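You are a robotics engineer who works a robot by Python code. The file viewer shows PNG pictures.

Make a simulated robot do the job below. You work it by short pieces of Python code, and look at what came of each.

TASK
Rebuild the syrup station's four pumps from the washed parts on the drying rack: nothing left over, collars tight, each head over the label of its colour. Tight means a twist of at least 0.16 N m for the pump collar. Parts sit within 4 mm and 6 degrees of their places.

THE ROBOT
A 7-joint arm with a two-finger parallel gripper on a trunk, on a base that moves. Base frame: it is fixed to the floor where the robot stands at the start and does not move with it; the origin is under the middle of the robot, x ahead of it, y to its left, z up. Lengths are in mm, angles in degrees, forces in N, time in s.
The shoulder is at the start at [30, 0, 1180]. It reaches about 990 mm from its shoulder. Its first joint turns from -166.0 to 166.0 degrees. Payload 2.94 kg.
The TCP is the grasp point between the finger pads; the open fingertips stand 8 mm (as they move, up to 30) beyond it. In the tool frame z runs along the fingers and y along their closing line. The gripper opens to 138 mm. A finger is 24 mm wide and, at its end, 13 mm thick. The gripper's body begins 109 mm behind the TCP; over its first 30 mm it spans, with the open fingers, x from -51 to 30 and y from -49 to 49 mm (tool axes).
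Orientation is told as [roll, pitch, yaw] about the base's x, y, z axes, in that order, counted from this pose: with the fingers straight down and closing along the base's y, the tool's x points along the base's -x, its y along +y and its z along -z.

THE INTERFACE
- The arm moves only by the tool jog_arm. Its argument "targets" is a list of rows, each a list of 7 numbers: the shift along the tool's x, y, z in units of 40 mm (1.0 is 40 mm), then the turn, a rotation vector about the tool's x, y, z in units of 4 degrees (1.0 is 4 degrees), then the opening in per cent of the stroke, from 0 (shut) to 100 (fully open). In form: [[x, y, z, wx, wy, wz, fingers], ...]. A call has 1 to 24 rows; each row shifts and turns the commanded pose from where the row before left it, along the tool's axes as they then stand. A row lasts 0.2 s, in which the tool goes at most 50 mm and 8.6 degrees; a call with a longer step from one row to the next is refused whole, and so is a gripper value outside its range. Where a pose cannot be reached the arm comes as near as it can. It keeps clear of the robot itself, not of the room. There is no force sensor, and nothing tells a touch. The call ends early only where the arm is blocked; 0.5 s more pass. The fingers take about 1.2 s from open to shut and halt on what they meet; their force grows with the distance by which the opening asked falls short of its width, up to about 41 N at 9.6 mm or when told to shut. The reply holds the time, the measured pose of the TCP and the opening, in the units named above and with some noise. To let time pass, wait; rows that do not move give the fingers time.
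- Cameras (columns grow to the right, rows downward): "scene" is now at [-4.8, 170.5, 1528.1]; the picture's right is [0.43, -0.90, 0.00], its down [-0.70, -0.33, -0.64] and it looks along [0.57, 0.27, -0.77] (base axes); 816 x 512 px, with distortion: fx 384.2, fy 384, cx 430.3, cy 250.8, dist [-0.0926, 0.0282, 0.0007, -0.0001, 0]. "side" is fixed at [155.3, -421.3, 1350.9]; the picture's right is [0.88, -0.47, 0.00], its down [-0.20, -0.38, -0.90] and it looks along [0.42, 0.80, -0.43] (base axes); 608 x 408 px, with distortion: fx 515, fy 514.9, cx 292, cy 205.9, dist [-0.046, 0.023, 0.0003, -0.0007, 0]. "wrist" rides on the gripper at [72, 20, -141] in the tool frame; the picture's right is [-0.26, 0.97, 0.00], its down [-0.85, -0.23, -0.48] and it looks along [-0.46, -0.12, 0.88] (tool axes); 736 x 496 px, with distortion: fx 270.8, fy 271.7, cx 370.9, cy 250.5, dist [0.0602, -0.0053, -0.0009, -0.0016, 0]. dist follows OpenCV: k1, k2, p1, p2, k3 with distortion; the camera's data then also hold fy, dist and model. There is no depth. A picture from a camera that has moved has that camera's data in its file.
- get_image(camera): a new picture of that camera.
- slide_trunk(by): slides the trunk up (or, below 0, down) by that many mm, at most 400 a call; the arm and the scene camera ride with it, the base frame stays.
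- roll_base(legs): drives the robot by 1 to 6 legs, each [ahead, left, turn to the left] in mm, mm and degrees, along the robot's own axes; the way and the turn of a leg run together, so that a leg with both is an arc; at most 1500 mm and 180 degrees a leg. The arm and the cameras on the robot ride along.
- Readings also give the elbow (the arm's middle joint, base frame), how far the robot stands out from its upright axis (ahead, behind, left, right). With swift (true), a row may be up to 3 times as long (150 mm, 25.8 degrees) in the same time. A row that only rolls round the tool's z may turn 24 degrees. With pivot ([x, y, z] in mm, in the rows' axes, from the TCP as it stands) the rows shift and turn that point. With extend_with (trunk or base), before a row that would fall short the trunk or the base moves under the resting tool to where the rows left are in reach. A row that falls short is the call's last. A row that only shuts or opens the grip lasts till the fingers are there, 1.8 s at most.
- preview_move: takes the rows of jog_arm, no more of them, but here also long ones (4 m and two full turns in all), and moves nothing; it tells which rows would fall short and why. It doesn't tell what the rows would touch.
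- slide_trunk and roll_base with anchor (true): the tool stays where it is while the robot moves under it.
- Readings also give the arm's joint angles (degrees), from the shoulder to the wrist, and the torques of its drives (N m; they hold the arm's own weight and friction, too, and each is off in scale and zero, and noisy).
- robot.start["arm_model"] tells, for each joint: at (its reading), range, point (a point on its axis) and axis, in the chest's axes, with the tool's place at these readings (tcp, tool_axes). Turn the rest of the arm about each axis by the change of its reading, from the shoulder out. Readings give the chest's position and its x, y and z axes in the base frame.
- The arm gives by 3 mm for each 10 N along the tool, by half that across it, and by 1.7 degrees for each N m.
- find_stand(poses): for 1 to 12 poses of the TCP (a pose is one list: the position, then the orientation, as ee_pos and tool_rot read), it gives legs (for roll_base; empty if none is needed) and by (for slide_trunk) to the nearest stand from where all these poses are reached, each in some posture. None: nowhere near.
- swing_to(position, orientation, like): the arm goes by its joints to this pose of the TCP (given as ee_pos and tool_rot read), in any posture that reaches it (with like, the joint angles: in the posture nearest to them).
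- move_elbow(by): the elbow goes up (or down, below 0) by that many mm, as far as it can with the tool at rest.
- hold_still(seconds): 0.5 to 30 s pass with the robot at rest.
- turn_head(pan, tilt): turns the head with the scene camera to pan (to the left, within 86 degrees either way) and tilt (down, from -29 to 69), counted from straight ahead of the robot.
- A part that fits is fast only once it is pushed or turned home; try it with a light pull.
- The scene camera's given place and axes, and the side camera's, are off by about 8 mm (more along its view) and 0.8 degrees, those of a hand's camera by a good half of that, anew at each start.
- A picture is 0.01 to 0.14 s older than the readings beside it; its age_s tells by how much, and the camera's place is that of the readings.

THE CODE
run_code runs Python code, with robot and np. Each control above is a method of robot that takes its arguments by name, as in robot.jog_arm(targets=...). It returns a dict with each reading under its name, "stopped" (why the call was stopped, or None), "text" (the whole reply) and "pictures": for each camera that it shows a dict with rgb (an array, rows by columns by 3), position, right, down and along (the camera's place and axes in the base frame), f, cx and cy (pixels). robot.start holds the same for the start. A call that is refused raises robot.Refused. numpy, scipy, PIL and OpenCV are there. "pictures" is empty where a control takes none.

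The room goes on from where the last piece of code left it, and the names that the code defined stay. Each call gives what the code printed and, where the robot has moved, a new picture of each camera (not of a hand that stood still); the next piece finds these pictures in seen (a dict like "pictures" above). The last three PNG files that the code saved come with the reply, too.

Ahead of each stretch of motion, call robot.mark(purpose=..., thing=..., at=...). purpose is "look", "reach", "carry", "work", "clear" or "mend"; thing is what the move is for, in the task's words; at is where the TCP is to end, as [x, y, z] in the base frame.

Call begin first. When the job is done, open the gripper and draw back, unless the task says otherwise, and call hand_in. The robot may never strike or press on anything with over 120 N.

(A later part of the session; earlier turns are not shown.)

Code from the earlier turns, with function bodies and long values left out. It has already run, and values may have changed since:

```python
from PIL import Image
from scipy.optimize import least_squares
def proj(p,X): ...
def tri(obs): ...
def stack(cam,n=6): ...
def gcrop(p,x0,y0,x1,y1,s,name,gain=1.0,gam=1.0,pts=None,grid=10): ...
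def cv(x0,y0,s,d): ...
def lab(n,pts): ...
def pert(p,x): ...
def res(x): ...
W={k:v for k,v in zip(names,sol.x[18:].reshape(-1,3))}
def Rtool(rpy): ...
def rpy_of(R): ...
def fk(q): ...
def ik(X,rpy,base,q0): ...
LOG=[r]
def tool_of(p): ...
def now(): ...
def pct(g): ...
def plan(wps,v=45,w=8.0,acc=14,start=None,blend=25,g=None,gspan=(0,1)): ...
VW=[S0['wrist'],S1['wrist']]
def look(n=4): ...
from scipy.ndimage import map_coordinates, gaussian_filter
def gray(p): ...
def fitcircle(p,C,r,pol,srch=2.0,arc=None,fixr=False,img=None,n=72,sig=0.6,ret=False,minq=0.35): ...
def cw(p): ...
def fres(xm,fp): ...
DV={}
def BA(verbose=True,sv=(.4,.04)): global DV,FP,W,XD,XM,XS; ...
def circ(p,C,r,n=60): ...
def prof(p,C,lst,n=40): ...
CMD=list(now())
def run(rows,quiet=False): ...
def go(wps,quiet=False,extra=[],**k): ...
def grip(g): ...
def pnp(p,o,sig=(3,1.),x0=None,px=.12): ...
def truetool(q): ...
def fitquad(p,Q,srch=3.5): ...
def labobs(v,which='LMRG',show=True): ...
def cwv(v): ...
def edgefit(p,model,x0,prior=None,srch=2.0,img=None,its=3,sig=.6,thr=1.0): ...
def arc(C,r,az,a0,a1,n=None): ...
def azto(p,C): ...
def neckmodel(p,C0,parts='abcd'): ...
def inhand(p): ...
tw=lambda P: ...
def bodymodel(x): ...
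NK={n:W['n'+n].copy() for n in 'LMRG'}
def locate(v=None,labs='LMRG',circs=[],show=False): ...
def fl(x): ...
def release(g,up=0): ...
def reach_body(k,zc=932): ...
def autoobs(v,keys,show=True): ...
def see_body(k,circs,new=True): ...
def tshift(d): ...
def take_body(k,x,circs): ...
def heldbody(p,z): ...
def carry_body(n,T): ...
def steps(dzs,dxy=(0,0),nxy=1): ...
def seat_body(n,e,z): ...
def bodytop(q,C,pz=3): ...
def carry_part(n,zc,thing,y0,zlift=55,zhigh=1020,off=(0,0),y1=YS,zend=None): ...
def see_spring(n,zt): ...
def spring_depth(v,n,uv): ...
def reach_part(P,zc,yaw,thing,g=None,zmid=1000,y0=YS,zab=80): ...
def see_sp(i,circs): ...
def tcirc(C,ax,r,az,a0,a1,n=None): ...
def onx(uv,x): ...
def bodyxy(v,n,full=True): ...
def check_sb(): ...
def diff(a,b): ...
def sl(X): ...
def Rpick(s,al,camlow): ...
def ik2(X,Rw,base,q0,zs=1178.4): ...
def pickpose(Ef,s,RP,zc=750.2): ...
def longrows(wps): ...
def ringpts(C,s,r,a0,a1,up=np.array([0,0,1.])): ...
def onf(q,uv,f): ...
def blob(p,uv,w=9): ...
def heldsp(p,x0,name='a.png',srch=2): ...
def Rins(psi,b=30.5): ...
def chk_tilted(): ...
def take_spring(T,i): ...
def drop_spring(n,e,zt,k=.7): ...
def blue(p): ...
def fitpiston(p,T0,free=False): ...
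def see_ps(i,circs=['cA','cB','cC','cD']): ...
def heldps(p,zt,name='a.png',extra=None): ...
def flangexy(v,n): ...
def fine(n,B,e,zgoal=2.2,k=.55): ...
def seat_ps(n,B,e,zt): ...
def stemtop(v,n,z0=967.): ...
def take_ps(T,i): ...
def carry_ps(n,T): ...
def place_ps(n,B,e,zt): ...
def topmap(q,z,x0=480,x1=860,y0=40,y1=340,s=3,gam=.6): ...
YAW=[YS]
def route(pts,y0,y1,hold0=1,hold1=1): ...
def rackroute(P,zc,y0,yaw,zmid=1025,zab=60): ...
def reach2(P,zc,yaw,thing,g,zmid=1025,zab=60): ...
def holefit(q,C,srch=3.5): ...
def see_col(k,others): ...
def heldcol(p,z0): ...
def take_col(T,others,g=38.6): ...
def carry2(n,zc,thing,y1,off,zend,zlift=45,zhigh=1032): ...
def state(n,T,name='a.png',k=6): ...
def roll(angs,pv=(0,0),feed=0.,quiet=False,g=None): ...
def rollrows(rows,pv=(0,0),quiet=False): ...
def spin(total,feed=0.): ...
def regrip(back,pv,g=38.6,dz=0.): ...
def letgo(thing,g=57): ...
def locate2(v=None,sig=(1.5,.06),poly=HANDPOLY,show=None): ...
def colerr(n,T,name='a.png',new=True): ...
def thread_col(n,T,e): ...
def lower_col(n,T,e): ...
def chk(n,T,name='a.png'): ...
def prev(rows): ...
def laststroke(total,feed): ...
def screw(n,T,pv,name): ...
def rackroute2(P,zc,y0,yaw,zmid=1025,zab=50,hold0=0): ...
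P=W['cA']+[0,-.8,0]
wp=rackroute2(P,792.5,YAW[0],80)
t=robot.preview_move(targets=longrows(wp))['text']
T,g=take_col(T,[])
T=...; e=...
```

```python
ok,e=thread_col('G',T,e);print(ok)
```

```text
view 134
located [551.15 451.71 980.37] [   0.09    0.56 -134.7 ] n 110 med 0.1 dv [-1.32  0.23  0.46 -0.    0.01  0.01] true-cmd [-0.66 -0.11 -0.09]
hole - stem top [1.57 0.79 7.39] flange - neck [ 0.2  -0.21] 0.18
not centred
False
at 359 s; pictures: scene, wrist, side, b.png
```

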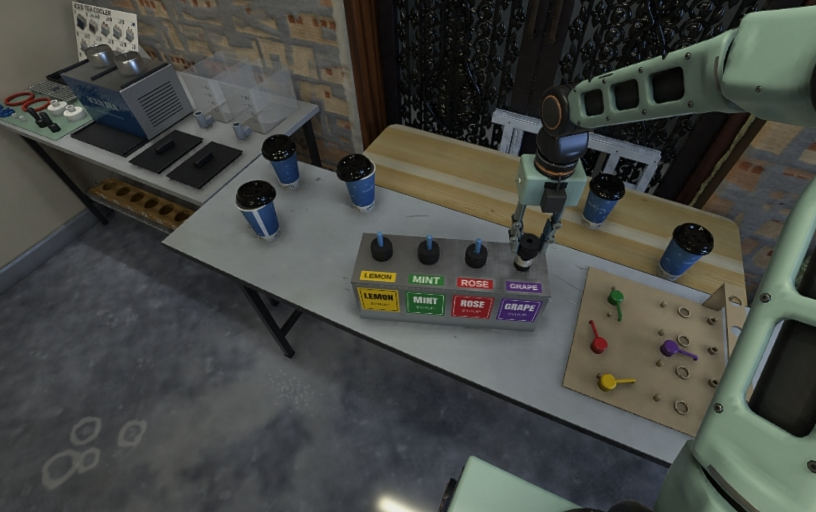

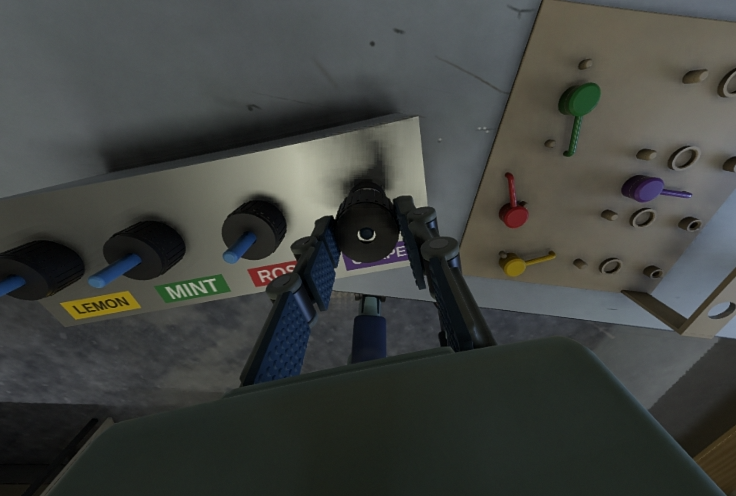

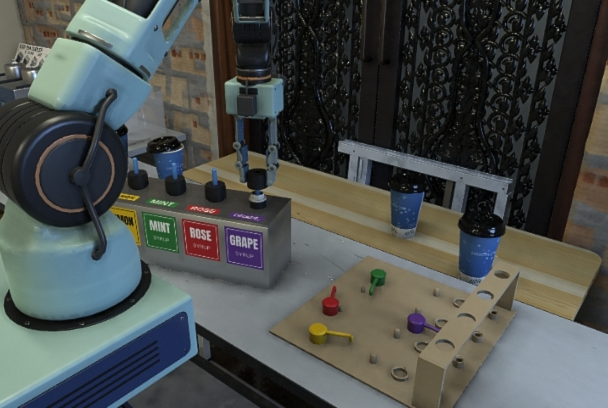

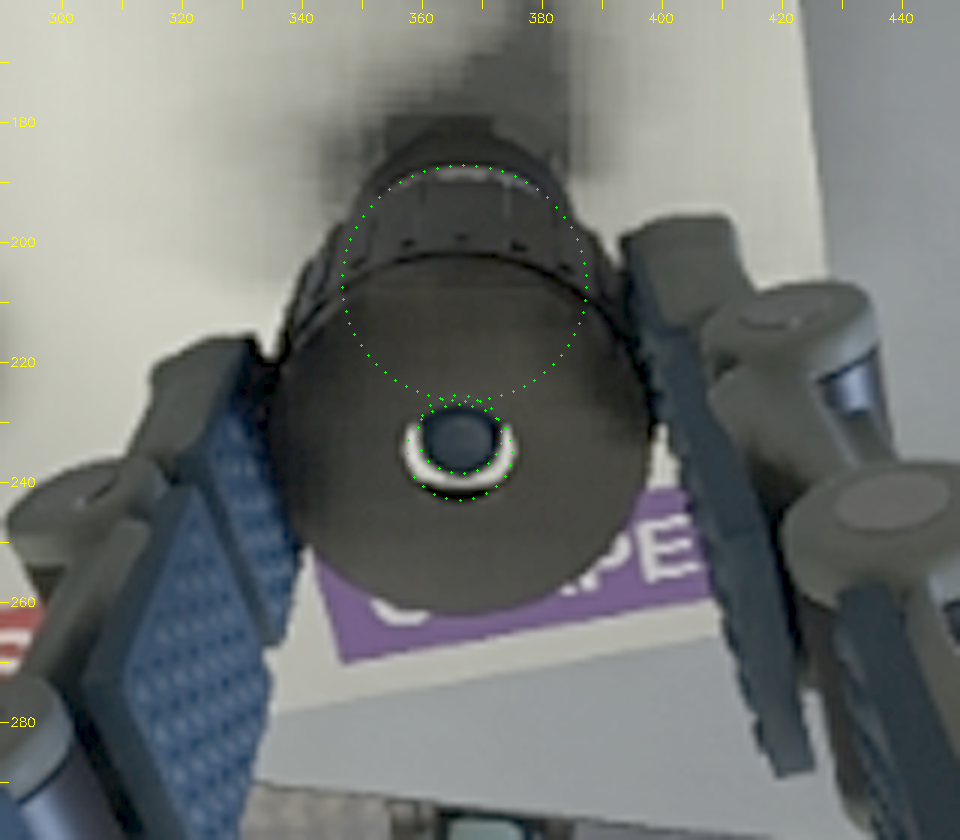

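```python
ok,e=lower_col('G',T,e*[.7,.7,1]);print(ok)
```

```text
t 361.3 tcp [550.13 450.6  950.15] [  -0.01    0.6  -134.78] -cmd [-0.97 -1.01  2.48] [ 0.43 -0.42  0.22] gap 42.9 
   q [3.6, 41.9, 35.6, 99.3, -31.4, 48.4, -157.8] tau [-1.36, -13.18, 3.25, -4.28, -0.14, -0.04, -0.09]
view 135
located [549.51 451.2  949.4 ] [  -0.01    0.61 -134.78] n 111 med 0.1 dv [-0.82 -0.12  0.77 -0.01  0.   -0.  ] true-cmd [-1.58 -0.4   1.74]
collar top - neck [-0.07  0.1  27.03] bottom 909.73
held collar [0.42 0.14 8.19] 0.45
True
at 361 s; pictures: scene, wrist, side, a.png
```

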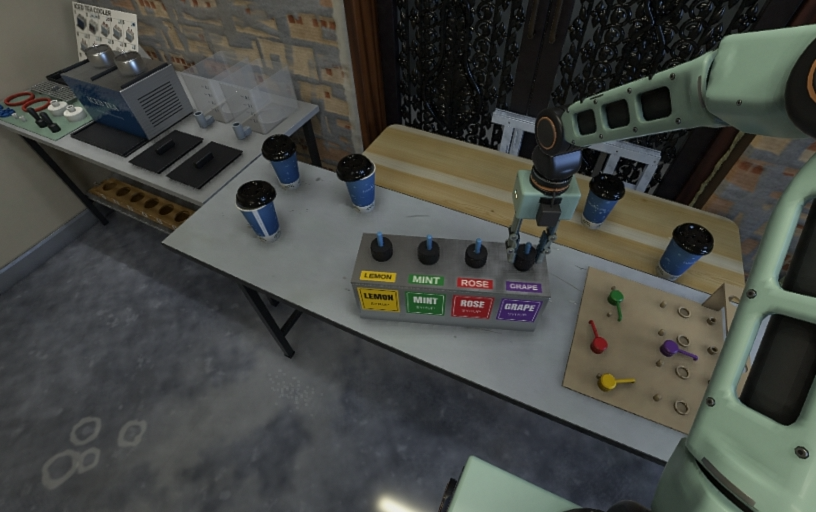

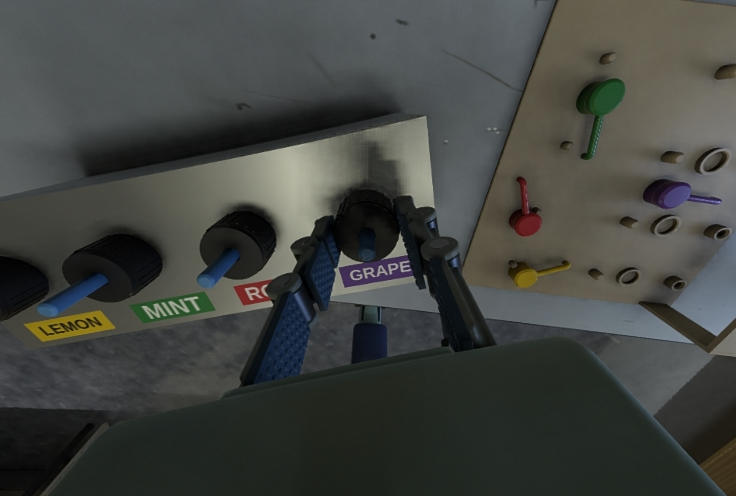

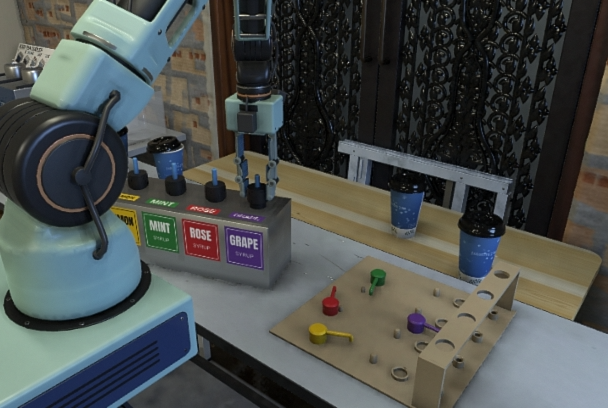

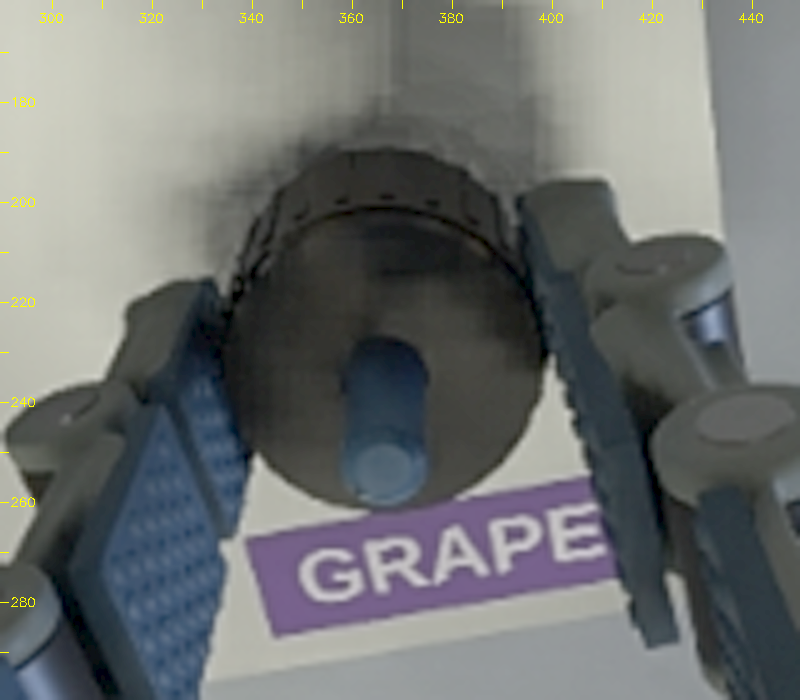

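```python
def chk(n,T,name='a.png'):
    p=look();gcrop(p,290,160,450,300,5,name,gam=.55)
    X,R,q=locate2(sig=(1.5,.2));c=X+R@T;Tn=R.T@(np.r_[NK[n][:2],c[2]]-X);print('axis in tool',Tn.round(2),'bottom',round(c[2]-32,2));return np.clip(Tn,-2.5,2.5)
r=screw('G',np.array([.45,.1,7.7]),(.45,.1),'grape')
```

```text
t 365.1 yaw -141.0 tcp [550.04 450.14 946.96] -cmd [-1.03 -1.51  1.49] [0.1  0.   0.27] gap 42.9 
   q [-57.8, 48.9, -50.3, 98.8, 45.4, 54.7, 151.0] tau [-0.85, -14.38, -5.48, -4.9, 0.3, -0.45, -0.06] [30.0, -360.0]
view 136
located [549.65 451.3  945.94] [  -0.12    0.13 -140.48] n 105 med 0.09 dv [-1.38 -0.42  0.84 -0.06 -0.07  0.25] true-cmd [-1.42 -0.35  0.48]
axis in tool [0.31 0.16 7.7 ] bottom 906.24
t 369.9 yaw 225.0 tcp [549.83 450.38 947.48] -cmd [-1.25 -1.24  2.01] [ 0.39 -0.33  0.42] gap 42.4 
   q [3.4, 42.1, 35.2, 99.3, -31.1, 48.1, -158.3] tau [0.98, -15.91, 2.88, -5.2, -0.45, 0.4, -0.16] [360.0, -30.0]
view 137
located [549.65 450.99 946.39] [  -0.08    0.58 -134.55] n 113 med 0.09 dv [-0.51 -0.47  0.9  -0.06  0.04  0.05] true-cmd [-1.43 -0.62  0.92]
axis in tool [ 0.45 -0.03  7.7 ] bottom 906.69
t 373.7 yaw -141.0 tcp [550.98 450.04 944.21] -cmd [-0.08 -1.61  1.85] [ 0.49 -0.2  -0.01] gap 42.4 
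   q [-57.9, 49.2, -50.6, 99.3, 46.5, 54.3, 150.5] tau [-0.02, -13.18, -5.66, -3.22, -0.27, -0.26, -0.08] [30.0, -360.0]
view 138
located [549.33 450.89 942.6 ] [  -0.31    0.49 -140.66] n 106 med 0.09 dv [-1.73  0.3   1.99 -0.01 -0.11  0.34] true-cmd [-1.73 -0.77  0.23]
axis in tool [0.78 0.08 7.7 ] bottom 902.9
t 378.7 yaw 225.0 tcp [549.36 448.59 942.87] -cmd [-1.75 -3.    0.51] [ 0.12 -0.13  0.43] gap 41.6 
   q [3.4, 42.7, 35.3, 99.2, -31.7, 48.1, -157.8] tau [0.55, -15.68, 3.06, -5.2, -0.39, 0.41, -0.16] [360.0, -30.0]
view 139
located [549.07 450.82 942.28] [  -0.07    0.24 -134.58] n 113 med 0.09 dv [-1.81 -0.95  0.12 -0.04  0.09  0.04] true-cmd [-2.04 -0.77 -0.09]
axis in tool [1.03 0.27 7.7 ] bottom 902.58
t 383.5 yaw -137.0 tcp [551.11 451.01 940.26] -cmd [ 0.02 -0.6   0.8 ] [ 0.36 -0.37  1.  ] gap 42.7 
   q [-57.0, 48.7, -48.9, 99.3, 45.2, 53.1, 146.4] tau [0.55, -14.58, -6.69, -4.1, -0.46, -0.48, 0.26] [40.0, -360.0]
view 140
located [549.98 451.49 939.74] [  -0.04    0.5  -136.  ] n 111 med 0.09 dv [-0.9   0.37  0.82  0.02  0.02  0.01] true-cmd [-1.11 -0.12  0.27]
axis in tool [-0.11  0.09  7.7 ] bottom 900.04
at 384 s; pictures: scene, wrist, side, b.png, c.png, a.png
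```

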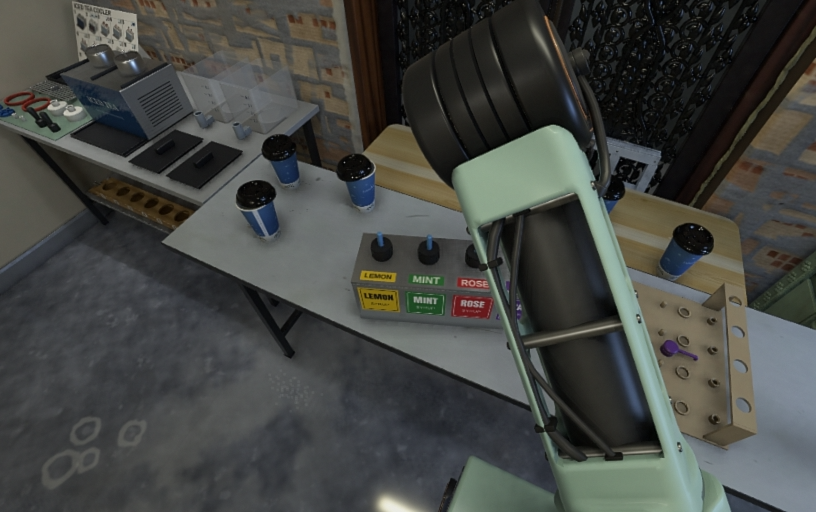

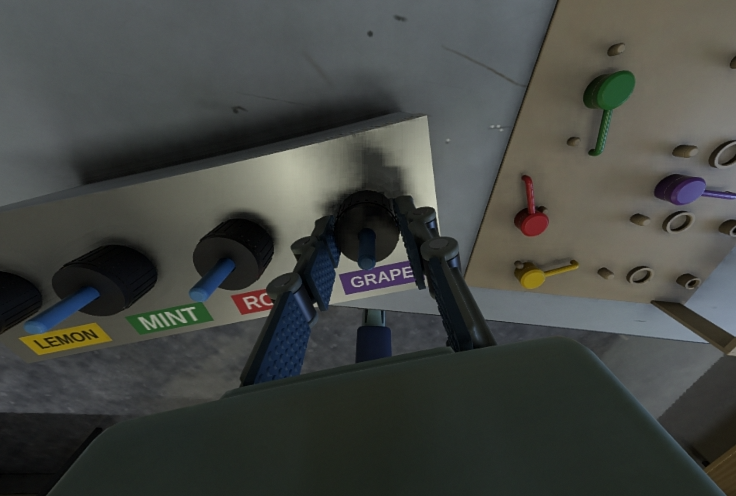

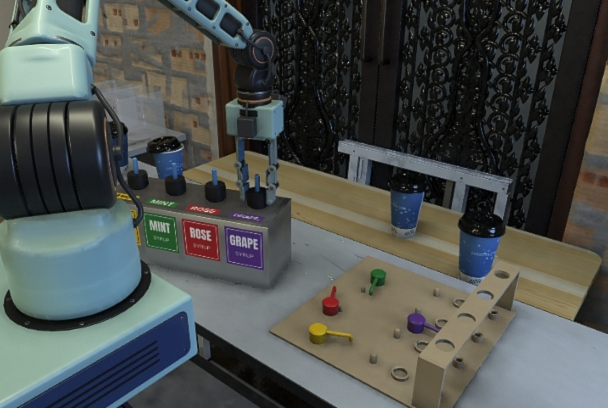

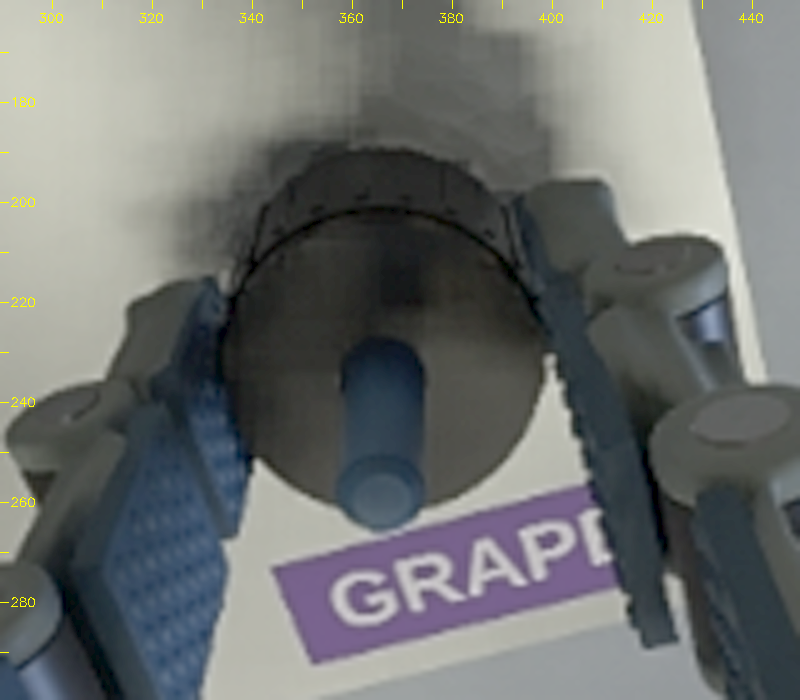

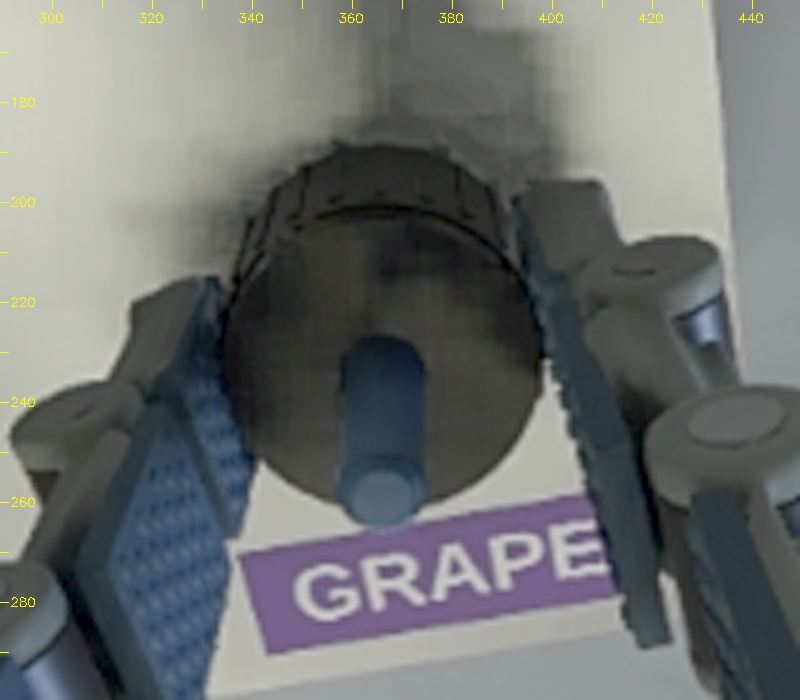

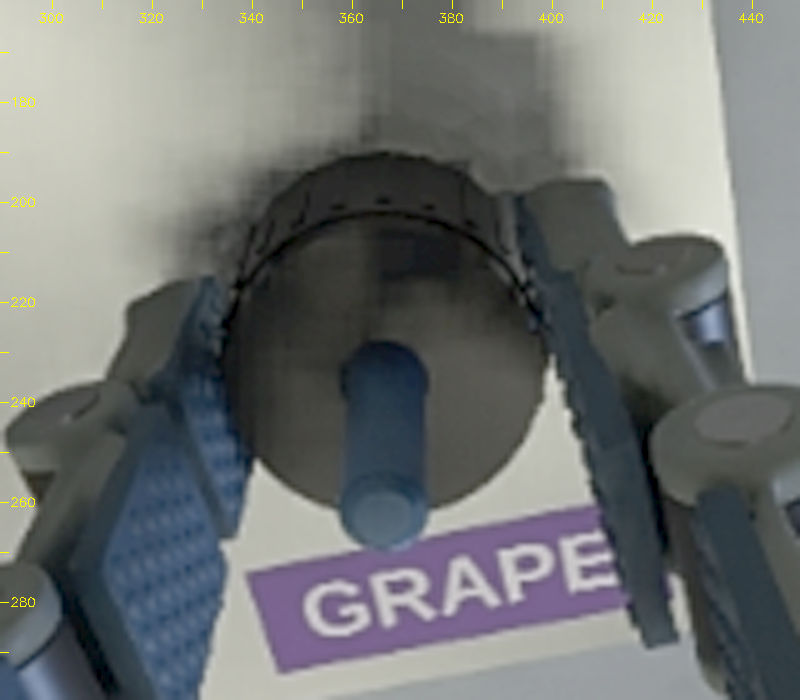

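```python
HV=dict(hY=[22,23,109,131,132,121],hR=[22,23,109,110,121],hG=[27,47,48,86,87,109],hP=[47,72,79,109,121,122])
tiles=[]
for k,vs in HV.items():
    row=[]
    for v in vs[:6]:
        q=cwv(v);c=proj(q,W[k]-[0,0,8])[0].round().astype(int);x0=int(np.clip(c[0]-50,0,636));y0=int(np.clip(c[1]-50,0,396))
        row.append(gcrop(q,x0,y0,x0+100,y0+100,3,None,gam=.6,grid=0))
    while len(row)<6: row.append(row[0]*0)
    tiles.append(np.hstack(row))
Image.fromarray(np.vstack(tiles)).save('a.png')
gcrop(VW[121],590,60,736,190,8,'b.png',gam=.55)
gcrop(VW[109],405,15,595,120,7,'c.png',gam=.55)
```

```text
at 384 s; pictures: a.png, b.png, c.png
```

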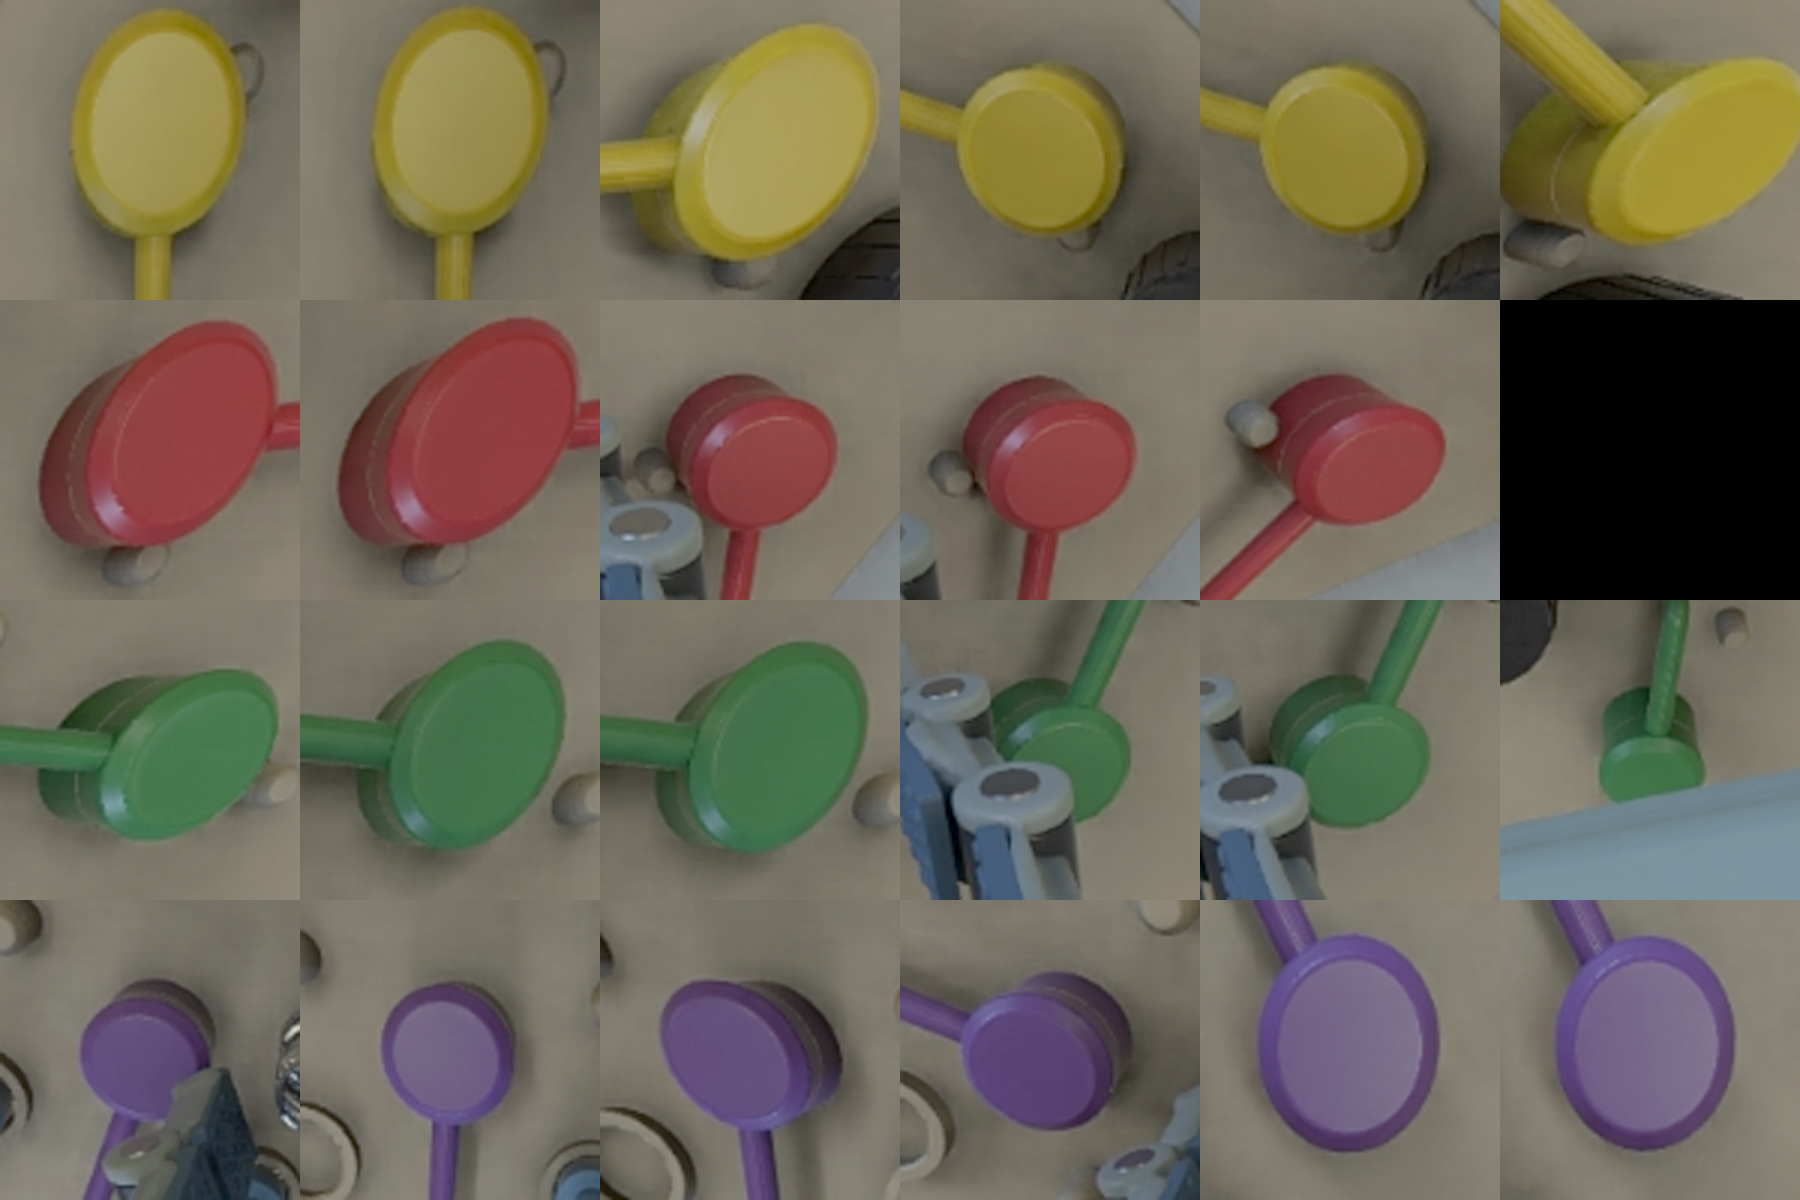

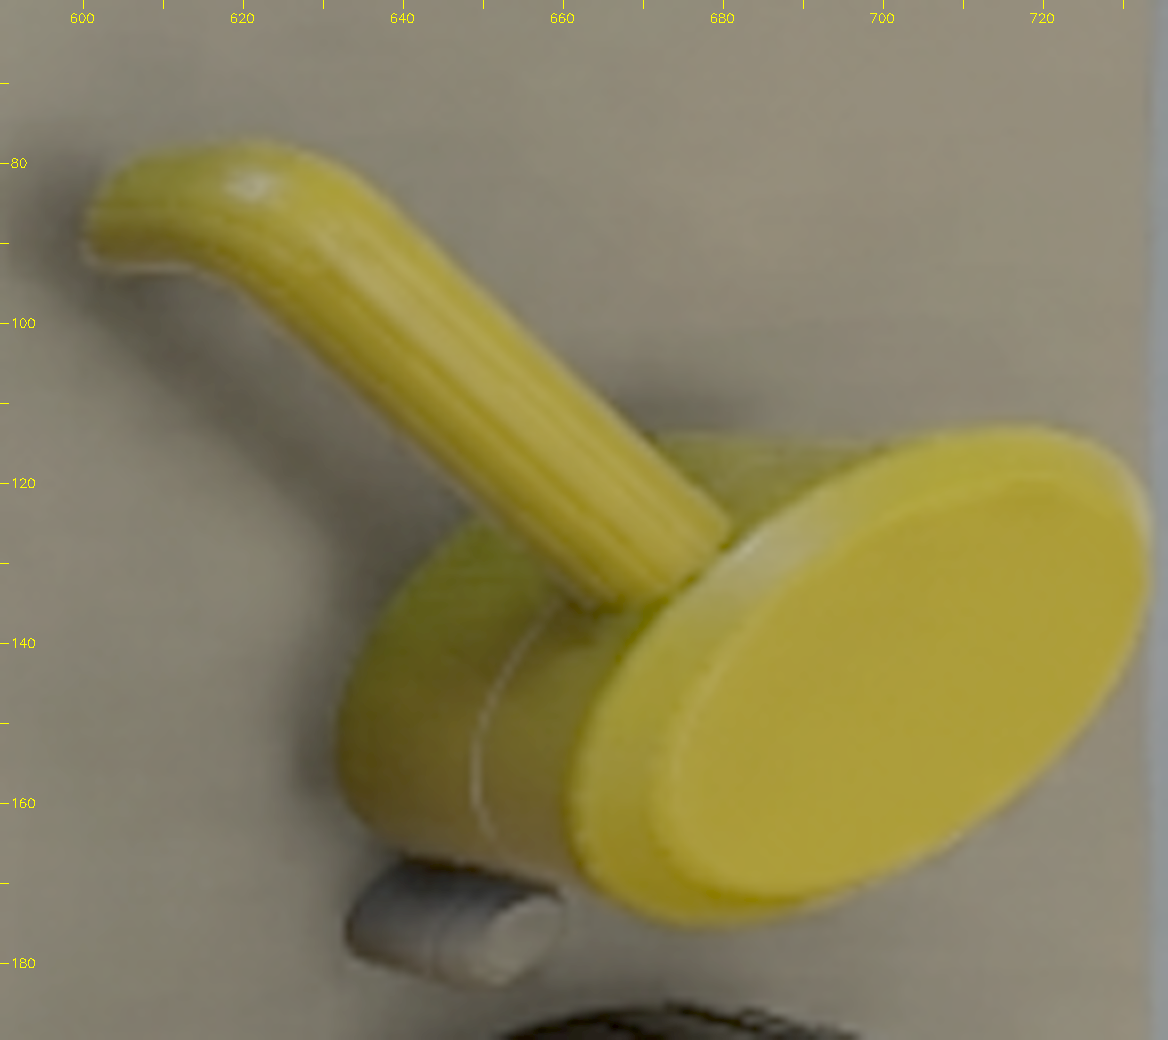

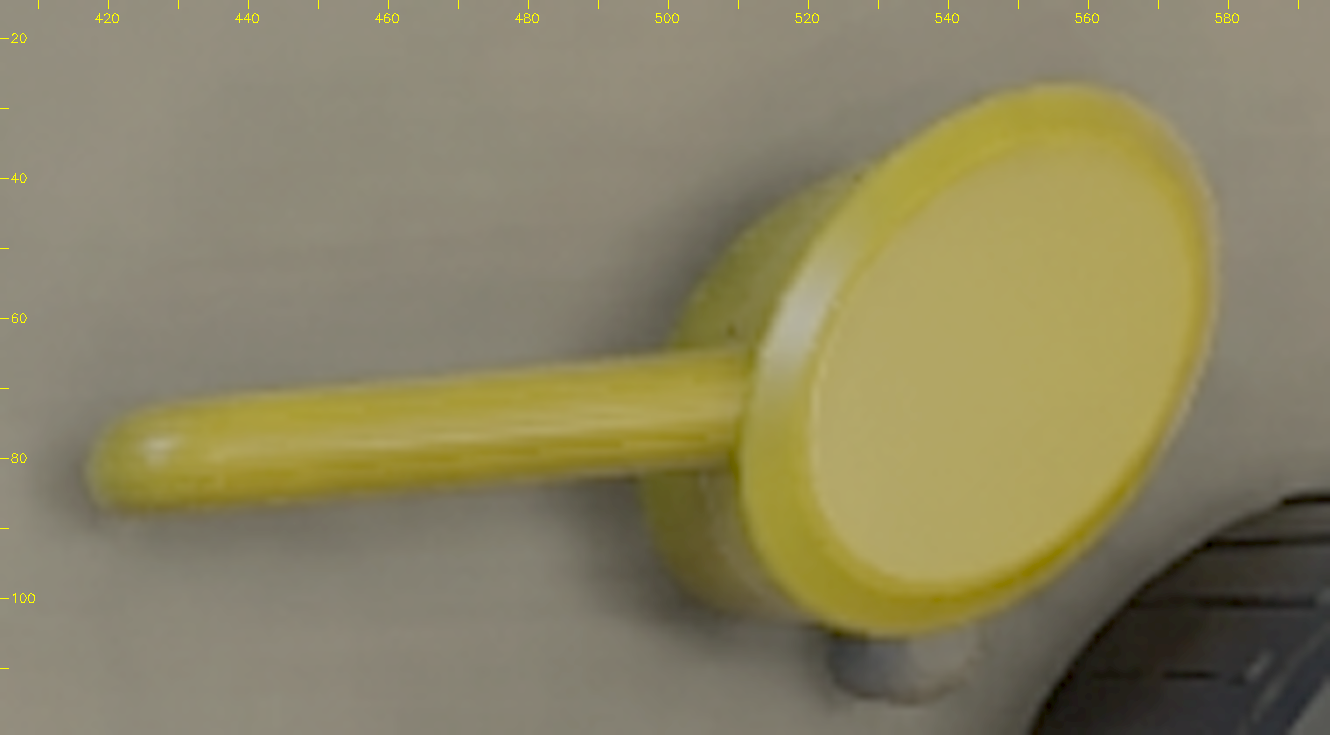

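```python
def chroma(p):
    I=p['rgb'].astype(float);return np.linalg.norm(I-I.mean(-1,keepdims=True),axis=-1)/(I.mean(-1)+25)*100
SPA=dict(hY=-40.7,hR=50.4,hG=-140.2,hP=-69.)
HV=dict(hY=[22,23,109,110,121],hR=[22,23,109,110,121],hG=[22,27,47,48,87],hP=[72,79,109,121,122])
def angd(a,b): return np.abs((a-b+np.pi)%(2*np.pi)-np.pi)
def getedges(p,P,ref,pol,img,srch,thr=1.):
    g=gaussian_filter(img,.6);f=lambda Q: map_coordinates(g,[Q[...,1],Q[...,0]],order=3,mode='nearest')
    a=proj(p,P);t=np.gradient(a,axis=0);nn=np.c_[t[:,1],-t[:,0]];nn/=np.linalg.norm(nn,axis=1)[:,None];nn*=np.sign(((a-proj(p,ref))*nn).sum(1))[:,None]
    s=np.arange(-srch,srch+.01,.1);Q=a[:,None]+s[None,:,None]*nn[:,None];D=f(Q+.4*nn[:,None])-f(Q-.4*nn[:,None]);D=np.abs(D) if pol==0 else D*pol
    k=D.argmax(1);m=D.max(1);ok=(k>0)&(k<len(s)-1)&(m>thr)&(a[:,0]>3)&(a[:,0]<732)&(a[:,1]>3)&(a[:,1]<345)
    return Q[np.arange(len(k)),k],nn,ok
ks=list(HV);x=np.r_[np.concatenate([W[k][:2] for k in ks]),775.,15.5,14.,778.,12.5]
def hcurves(x,k,q):
    i=ks.index(k);c=x[2*i:2*i+2];z1,r1,r0,zt,rt=x[8:];C1=np.r_[c,z1];C0=np.r_[c,752.4];Ct=np.r_[c,zt];az=azto(q,C1)
    return [(arc(C1,r1,az,85,275,40),C1,-1,'c'),(arc(C0,r0,az,-55,55,20),C0,-1,'c'),(arc(Ct,rt,az,0,354,50),Ct,0,'g')]
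for srch in (4,2.5,1.5,1.2):
    OB=[]
    for k in ks:
        for v in HV[k]:
            q=cwv(v);ch=chroma(q);gr=gray(q)
            for j,(P,ref,pol,tp) in enumerate(hcurves(x,k,q)):
                E,N,ok=getedges(q,P,ref,pol,ch if tp=='c' else gr,srch if tp=='c' else min(srch,2.5),thr=2 if tp=='c' else 1)
                th=np.arctan2(*(P-ref)[:,1::-1].T)
                if j<2: ok&=angd(th,np.radians(SPA[k]))>.55
                if j==1 and np.linalg.norm((q['position']-ref)[:2])<55: ok[:]=False
                if j==2 and srch>3: ok[:]=False
                OB.append((k,q,j,E,N,ok))
    def res_(y): return np.concatenate([((proj(q,hcurves(y,k,q)[j][0])-E)*N).sum(1)[ok] for k,q,j,E,N,ok in OB]+[(y[11:]-x[11:])*.01])
    so=least_squares(res_,x,loss='soft_l1',f_scale=.25);x=so.x;print(x.round(2),np.median(np.abs(so.fun)).round(2))
HX=x.copy();HC={k:np.r_[x[2*i:2*i+2],x[11]] for i,k in enumerate(ks)}
tiles=[]
for k in ks:
    row=[]
    for v in HV[k]:
        q=cwv(v);c=proj(q,W[k]-[0,0,8])[0].round().astype(int);x0=int(np.clip(c[0]-45,0,646));y0=int(np.clip(c[1]-45,0,396))
        row.append(gcrop(q,x0,y0,x0+90,y0+90,4,None,gam=.6,grid=0,pts=proj(q,np.vstack([c_[0] for c_ in hcurves(x,k,q)]))))
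    tiles.append(np.hstack(row))
Image.fromarray(np.vstack(tiles)).save('a.png')
```

```text
[537.12 186.95 597.96 242.88 734.97 278.98 705.28 126.86 775.32  15.71  13.75 778.    12.5 ] 0.32
[537.22 186.84 597.98 242.81 735.03 278.86 705.32 126.97 775.37  15.75  13.71 778.6   12.67] 0.42
[537.23 186.85 597.99 242.85 735.03 278.87 705.34 126.96 775.28  15.78  13.74 778.65  12.65] 0.39
[537.23 186.86 597.99 242.85 735.05 278.9  705.34 126.97 775.26  15.79  13.76 778.61  12.62] 0.36
at 384 s; pictures: a.png
```

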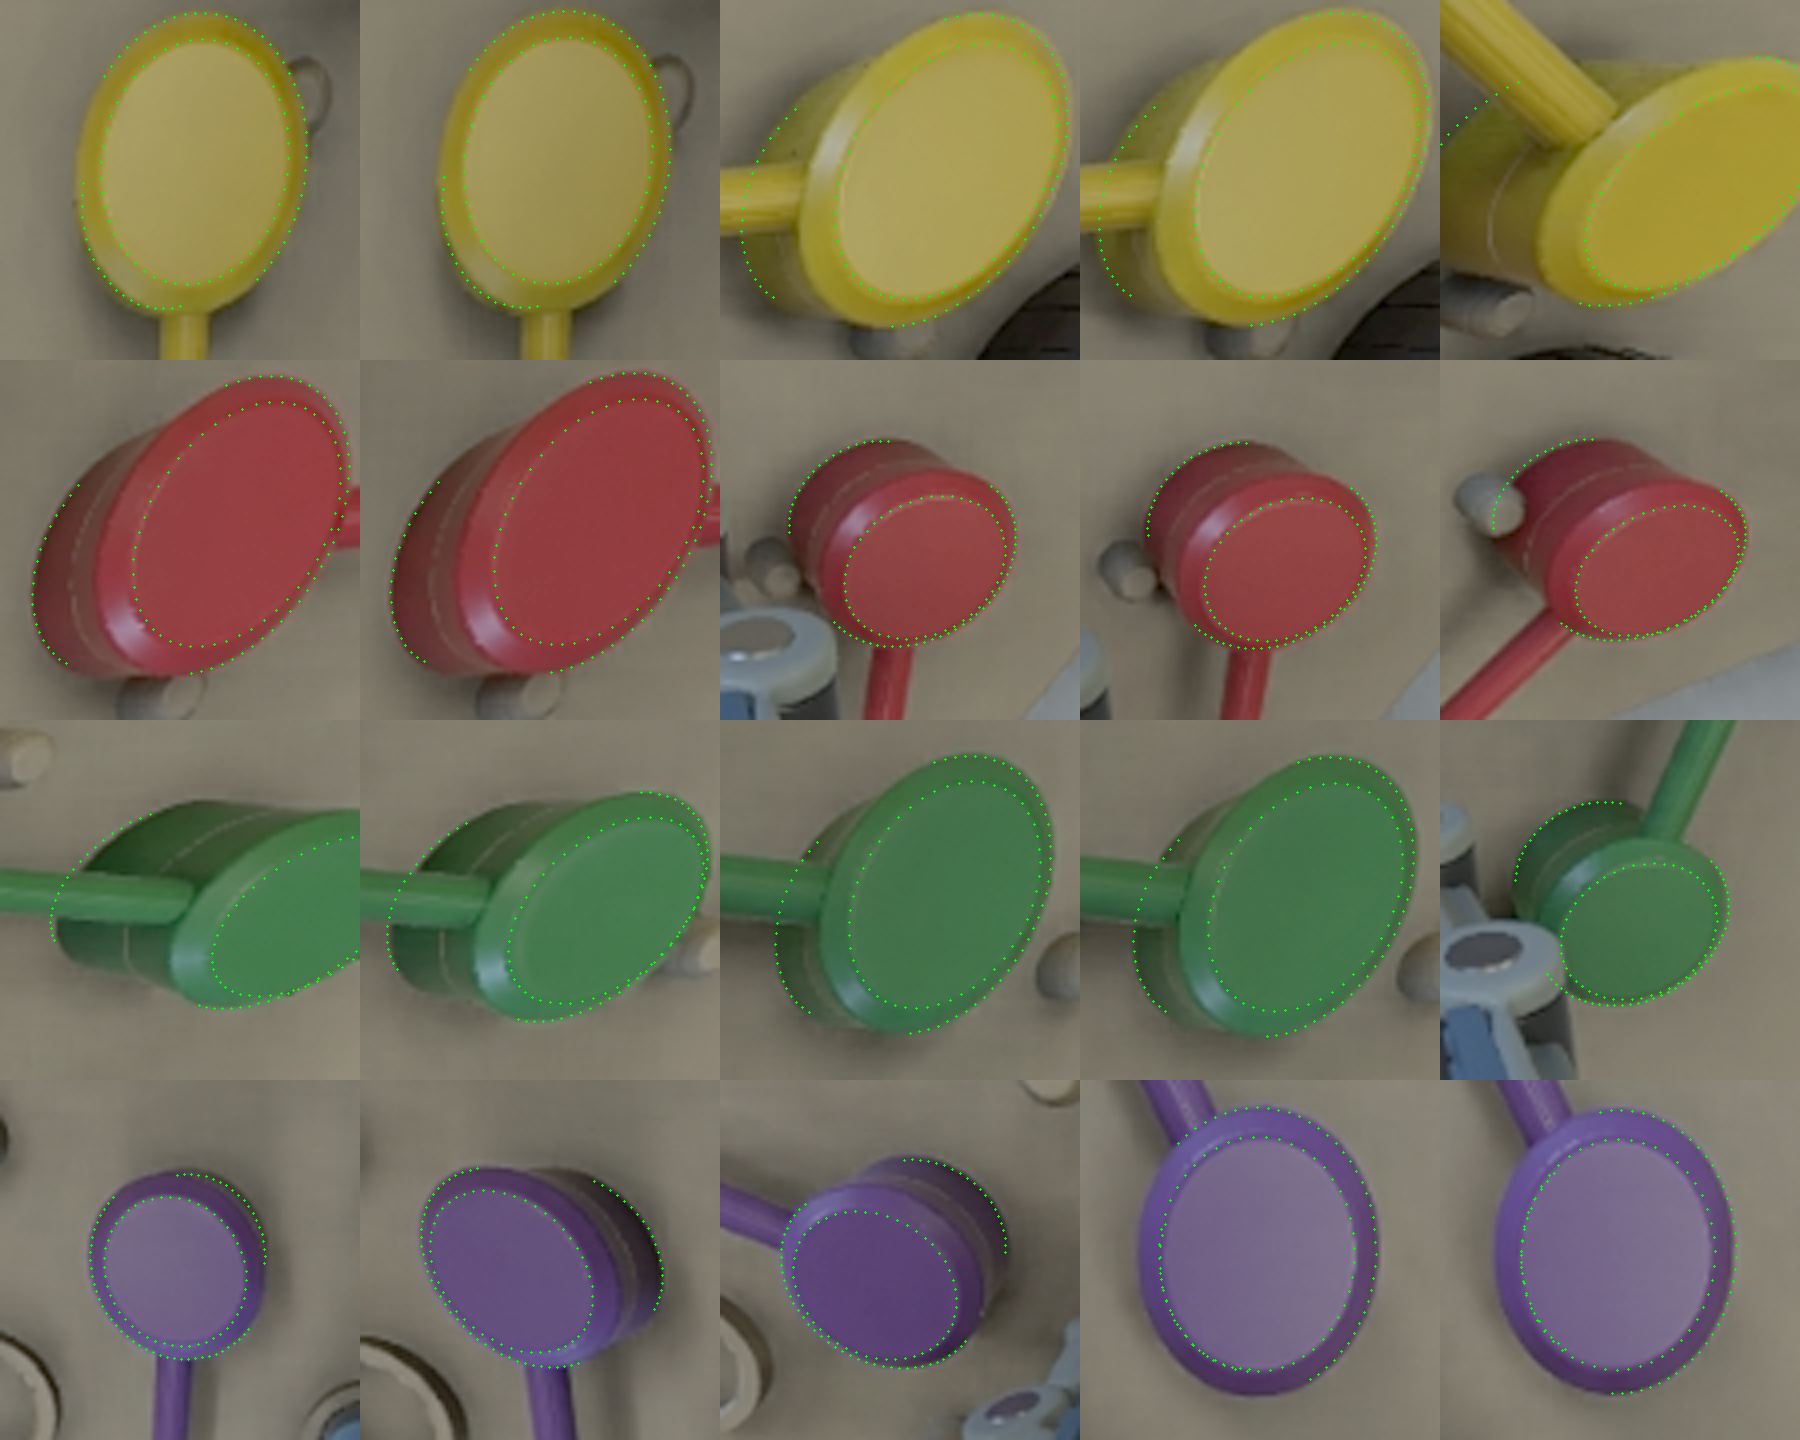

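```python
def headfit(q,C0,spout,down=-1,prior=(3,3,1.),srch=3):
    """C0: centre of the top face; down: sign of the z step that leads down in this frame"""
    ch=chroma(q);gr=gray(q);x=np.array(C0,float)
    def cur(x):
        Ct=np.array(x[:3]);C1=Ct+[0,0,down*3.35];Cb=Ct+[0,0,down*26.2];az=azto(q,C1)
        return [(arc(C1,15.79,az,110,250,30),C1,-1,ch),(arc(Cb,13.76,az,-62,62,26),Cb,-1,ch),(arc(Ct,12.62,az,0,354,50),Ct,0,gr)]
    for s_ in (srch,2,1.3,1.2):
        OB=[]
        for j,(P,ref,pol,img) in enumerate(cur(x)):
            E,N,ok=getedges(q,P,ref,pol,img,s_,thr=2 if j<2 else .8);th=np.arctan2(*(P-ref)[:,1::-1].T)
            if j<2: ok&=angd(th,np.radians(spout))>.6
            if j==2 and s_>2.2: ok[:]=False
            OB.append((E,N,ok))
        so=least_squares(lambda y:np.concatenate([((proj(q,c[0])-E)*N).sum(1)[ok] for c,(E,N,ok) in zip(cur(y),OB)]+[(y-C0)/np.array(prior)*.6]),x,loss='soft_l1',f_scale=.25);x=so.x
    return x,float(np.median(np.abs(so.fun))),proj(q,np.vstack([c[0] for c in cur(x)]))
def spoutfit(q,Ct,az0,down=-1,h=9.5):
    ch=chroma(q);a=az0
    def cur(y):
        u=np.array([np.cos(np.radians(y[0])),np.sin(np.radians(y[0])),0]);s=np.linspace(21,46,16)[:,None];A=Ct+[0,0,down*y[2]]+s*u
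        w=np.cross(u,A-q['position']);w/=np.linalg.norm(w,axis=1)[:,None];return [(A+y[1]*w,A),(A-y[1]*w,A)]
    y=np.array([az0,3.7,h]);y0=y.copy()
    for s_ in (4,2,1.3):
        OB=[getedges(q,P,A,-1,ch,s_,thr=2) for P,A in cur(y)]
        so=least_squares(lambda z:np.concatenate([((proj(q,c[0])-E)*N).sum(1)[ok] for c,(E,N,ok) in zip(cur(z),OB)]+[(z-y0)*[.01,.1,.15]]),y,loss='soft_l1',f_scale=.25);y=so.x
    return y,proj(q,np.vstack([c[0] for c in cur(y)]))
for k,vs in dict(hY=[22,109,131],hR=[22,86,109,121],hG=[27,47,86],hP=[72,79,109]).items():
    ys=np.array([spoutfit(cwv(v),HC[k],SPA[k])[0] for v in vs]);print(k,ys.round(1).tolist());SPA[k]=float(np.median(ys[:,0]))
print(SPA)
def reach_head(k,name,yaw,g=42,zmid=1030,off=(0,-.6)):
    P=HC[k]+[off[0],off[1],0];wp=rackroute2(P,796.5,YAW[0],yaw,zmid=zmid,zab=45,hold0=1)
    t=robot.preview_move(targets=longrows(wp))['text']
    if 'every row is in reach' not in t: print(t);return
    robot.mark(purpose='reach',thing=name,at=[float(P[0]),float(P[1]),796.5])
    r=go(wp,v=46,w=8.3,acc=8,blend=30,g=pct(g),gspan=(.3,.7));YAW[0]=yaw;return r
def see_head(k,others=[],name='a.png'):
    p=look();q=cw(p);X,R=truetool(q)
    if others:
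        o={}
        for j in others+[k]:
            uv=proj(q,HC[j])[0]
            if 30<uv[0]<706 and 30<uv[1]<310:
                C,e,_=headfit(q,HC[j],SPA[j],prior=(3,3,.01));print(j,(C-HC[j]).round(2),round(e,2));W['t'+j]=HC[j]
                if e<.35: o['t'+j]=proj(q,C)[0]
        q,s=pnp(p,o,sig=(1.,.05),px=.2);DV[len(VW)-1]=s.x;X,R=truetool(q)
    qh=inhand(p);T0=R.T@(HC[k]-X);T,e,P=headfit(qh,T0,0,down=1);y,P2=spoutfit(qh,T,0,down=1)
    print('tcp',X.round(2),'by place',T0.round(2),'head in tool',T.round(2),round(e,2),'spout',y.round(2))
    gcrop(p,290,100,450,280,5,name,gam=.6,pts=np.vstack([P,P2]));return T,y[0]
letgo('grape collar')
r=reach_head('hR','red head',SPA['hR']-180)
T,sa=see_head('hR',['hY','hG','hP'])
```

```text
hY [[-41.4, 3.2, 6.6], [-41.7, 3.3, 9.0], [-41.7, 3.5, 8.3]]
hR [[49.7, 3.2, 7.8], [49.4, 5.2, 9.1], [49.4, 3.2, 6.3], [49.5, 3.2, 6.7]]
hG [[-140.9, 3.2, 9.5], [-140.7, 3.1, 5.1], [-140.9, 3.2, 6.5]]
hP [[-69.6, 3.0, 6.6], [-69.4, 3.0, 6.4], [-69.2, 3.1, 7.5]]
{'hY': -41.685397821774714, 'hR': 49.417275044727376, 'hG': -140.85643190369186, 'hP': -69.39363647936193}
t 387.6 tcp [599.06 241.07 796.04] [   0.27    0.14 -130.29] -cmd [ 1.07 -1.18 -0.46] [-0.07 -0.29  0.29] gap 42.1 
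   q [-25.1, 56.1, -33.0, 111.2, 59.4, 31.4, 101.5] tau [-0.74, -15.71, -3.88, -1.52, -0.01, 0.16, -0.18]
view 141
hP [-0.46 -1.3  -0.  ] 0.2
hR [-0.91 -0.52  0.  ] 0.21
tcp [599.68 241.43 795.18] by place [-0.05 -2.28 16.56] head in tool [-0.06 -2.38 16.71] 0.22 spout [0.15 3.19 8.26]
at 388 s; pictures: scene, wrist, side, a.png
```

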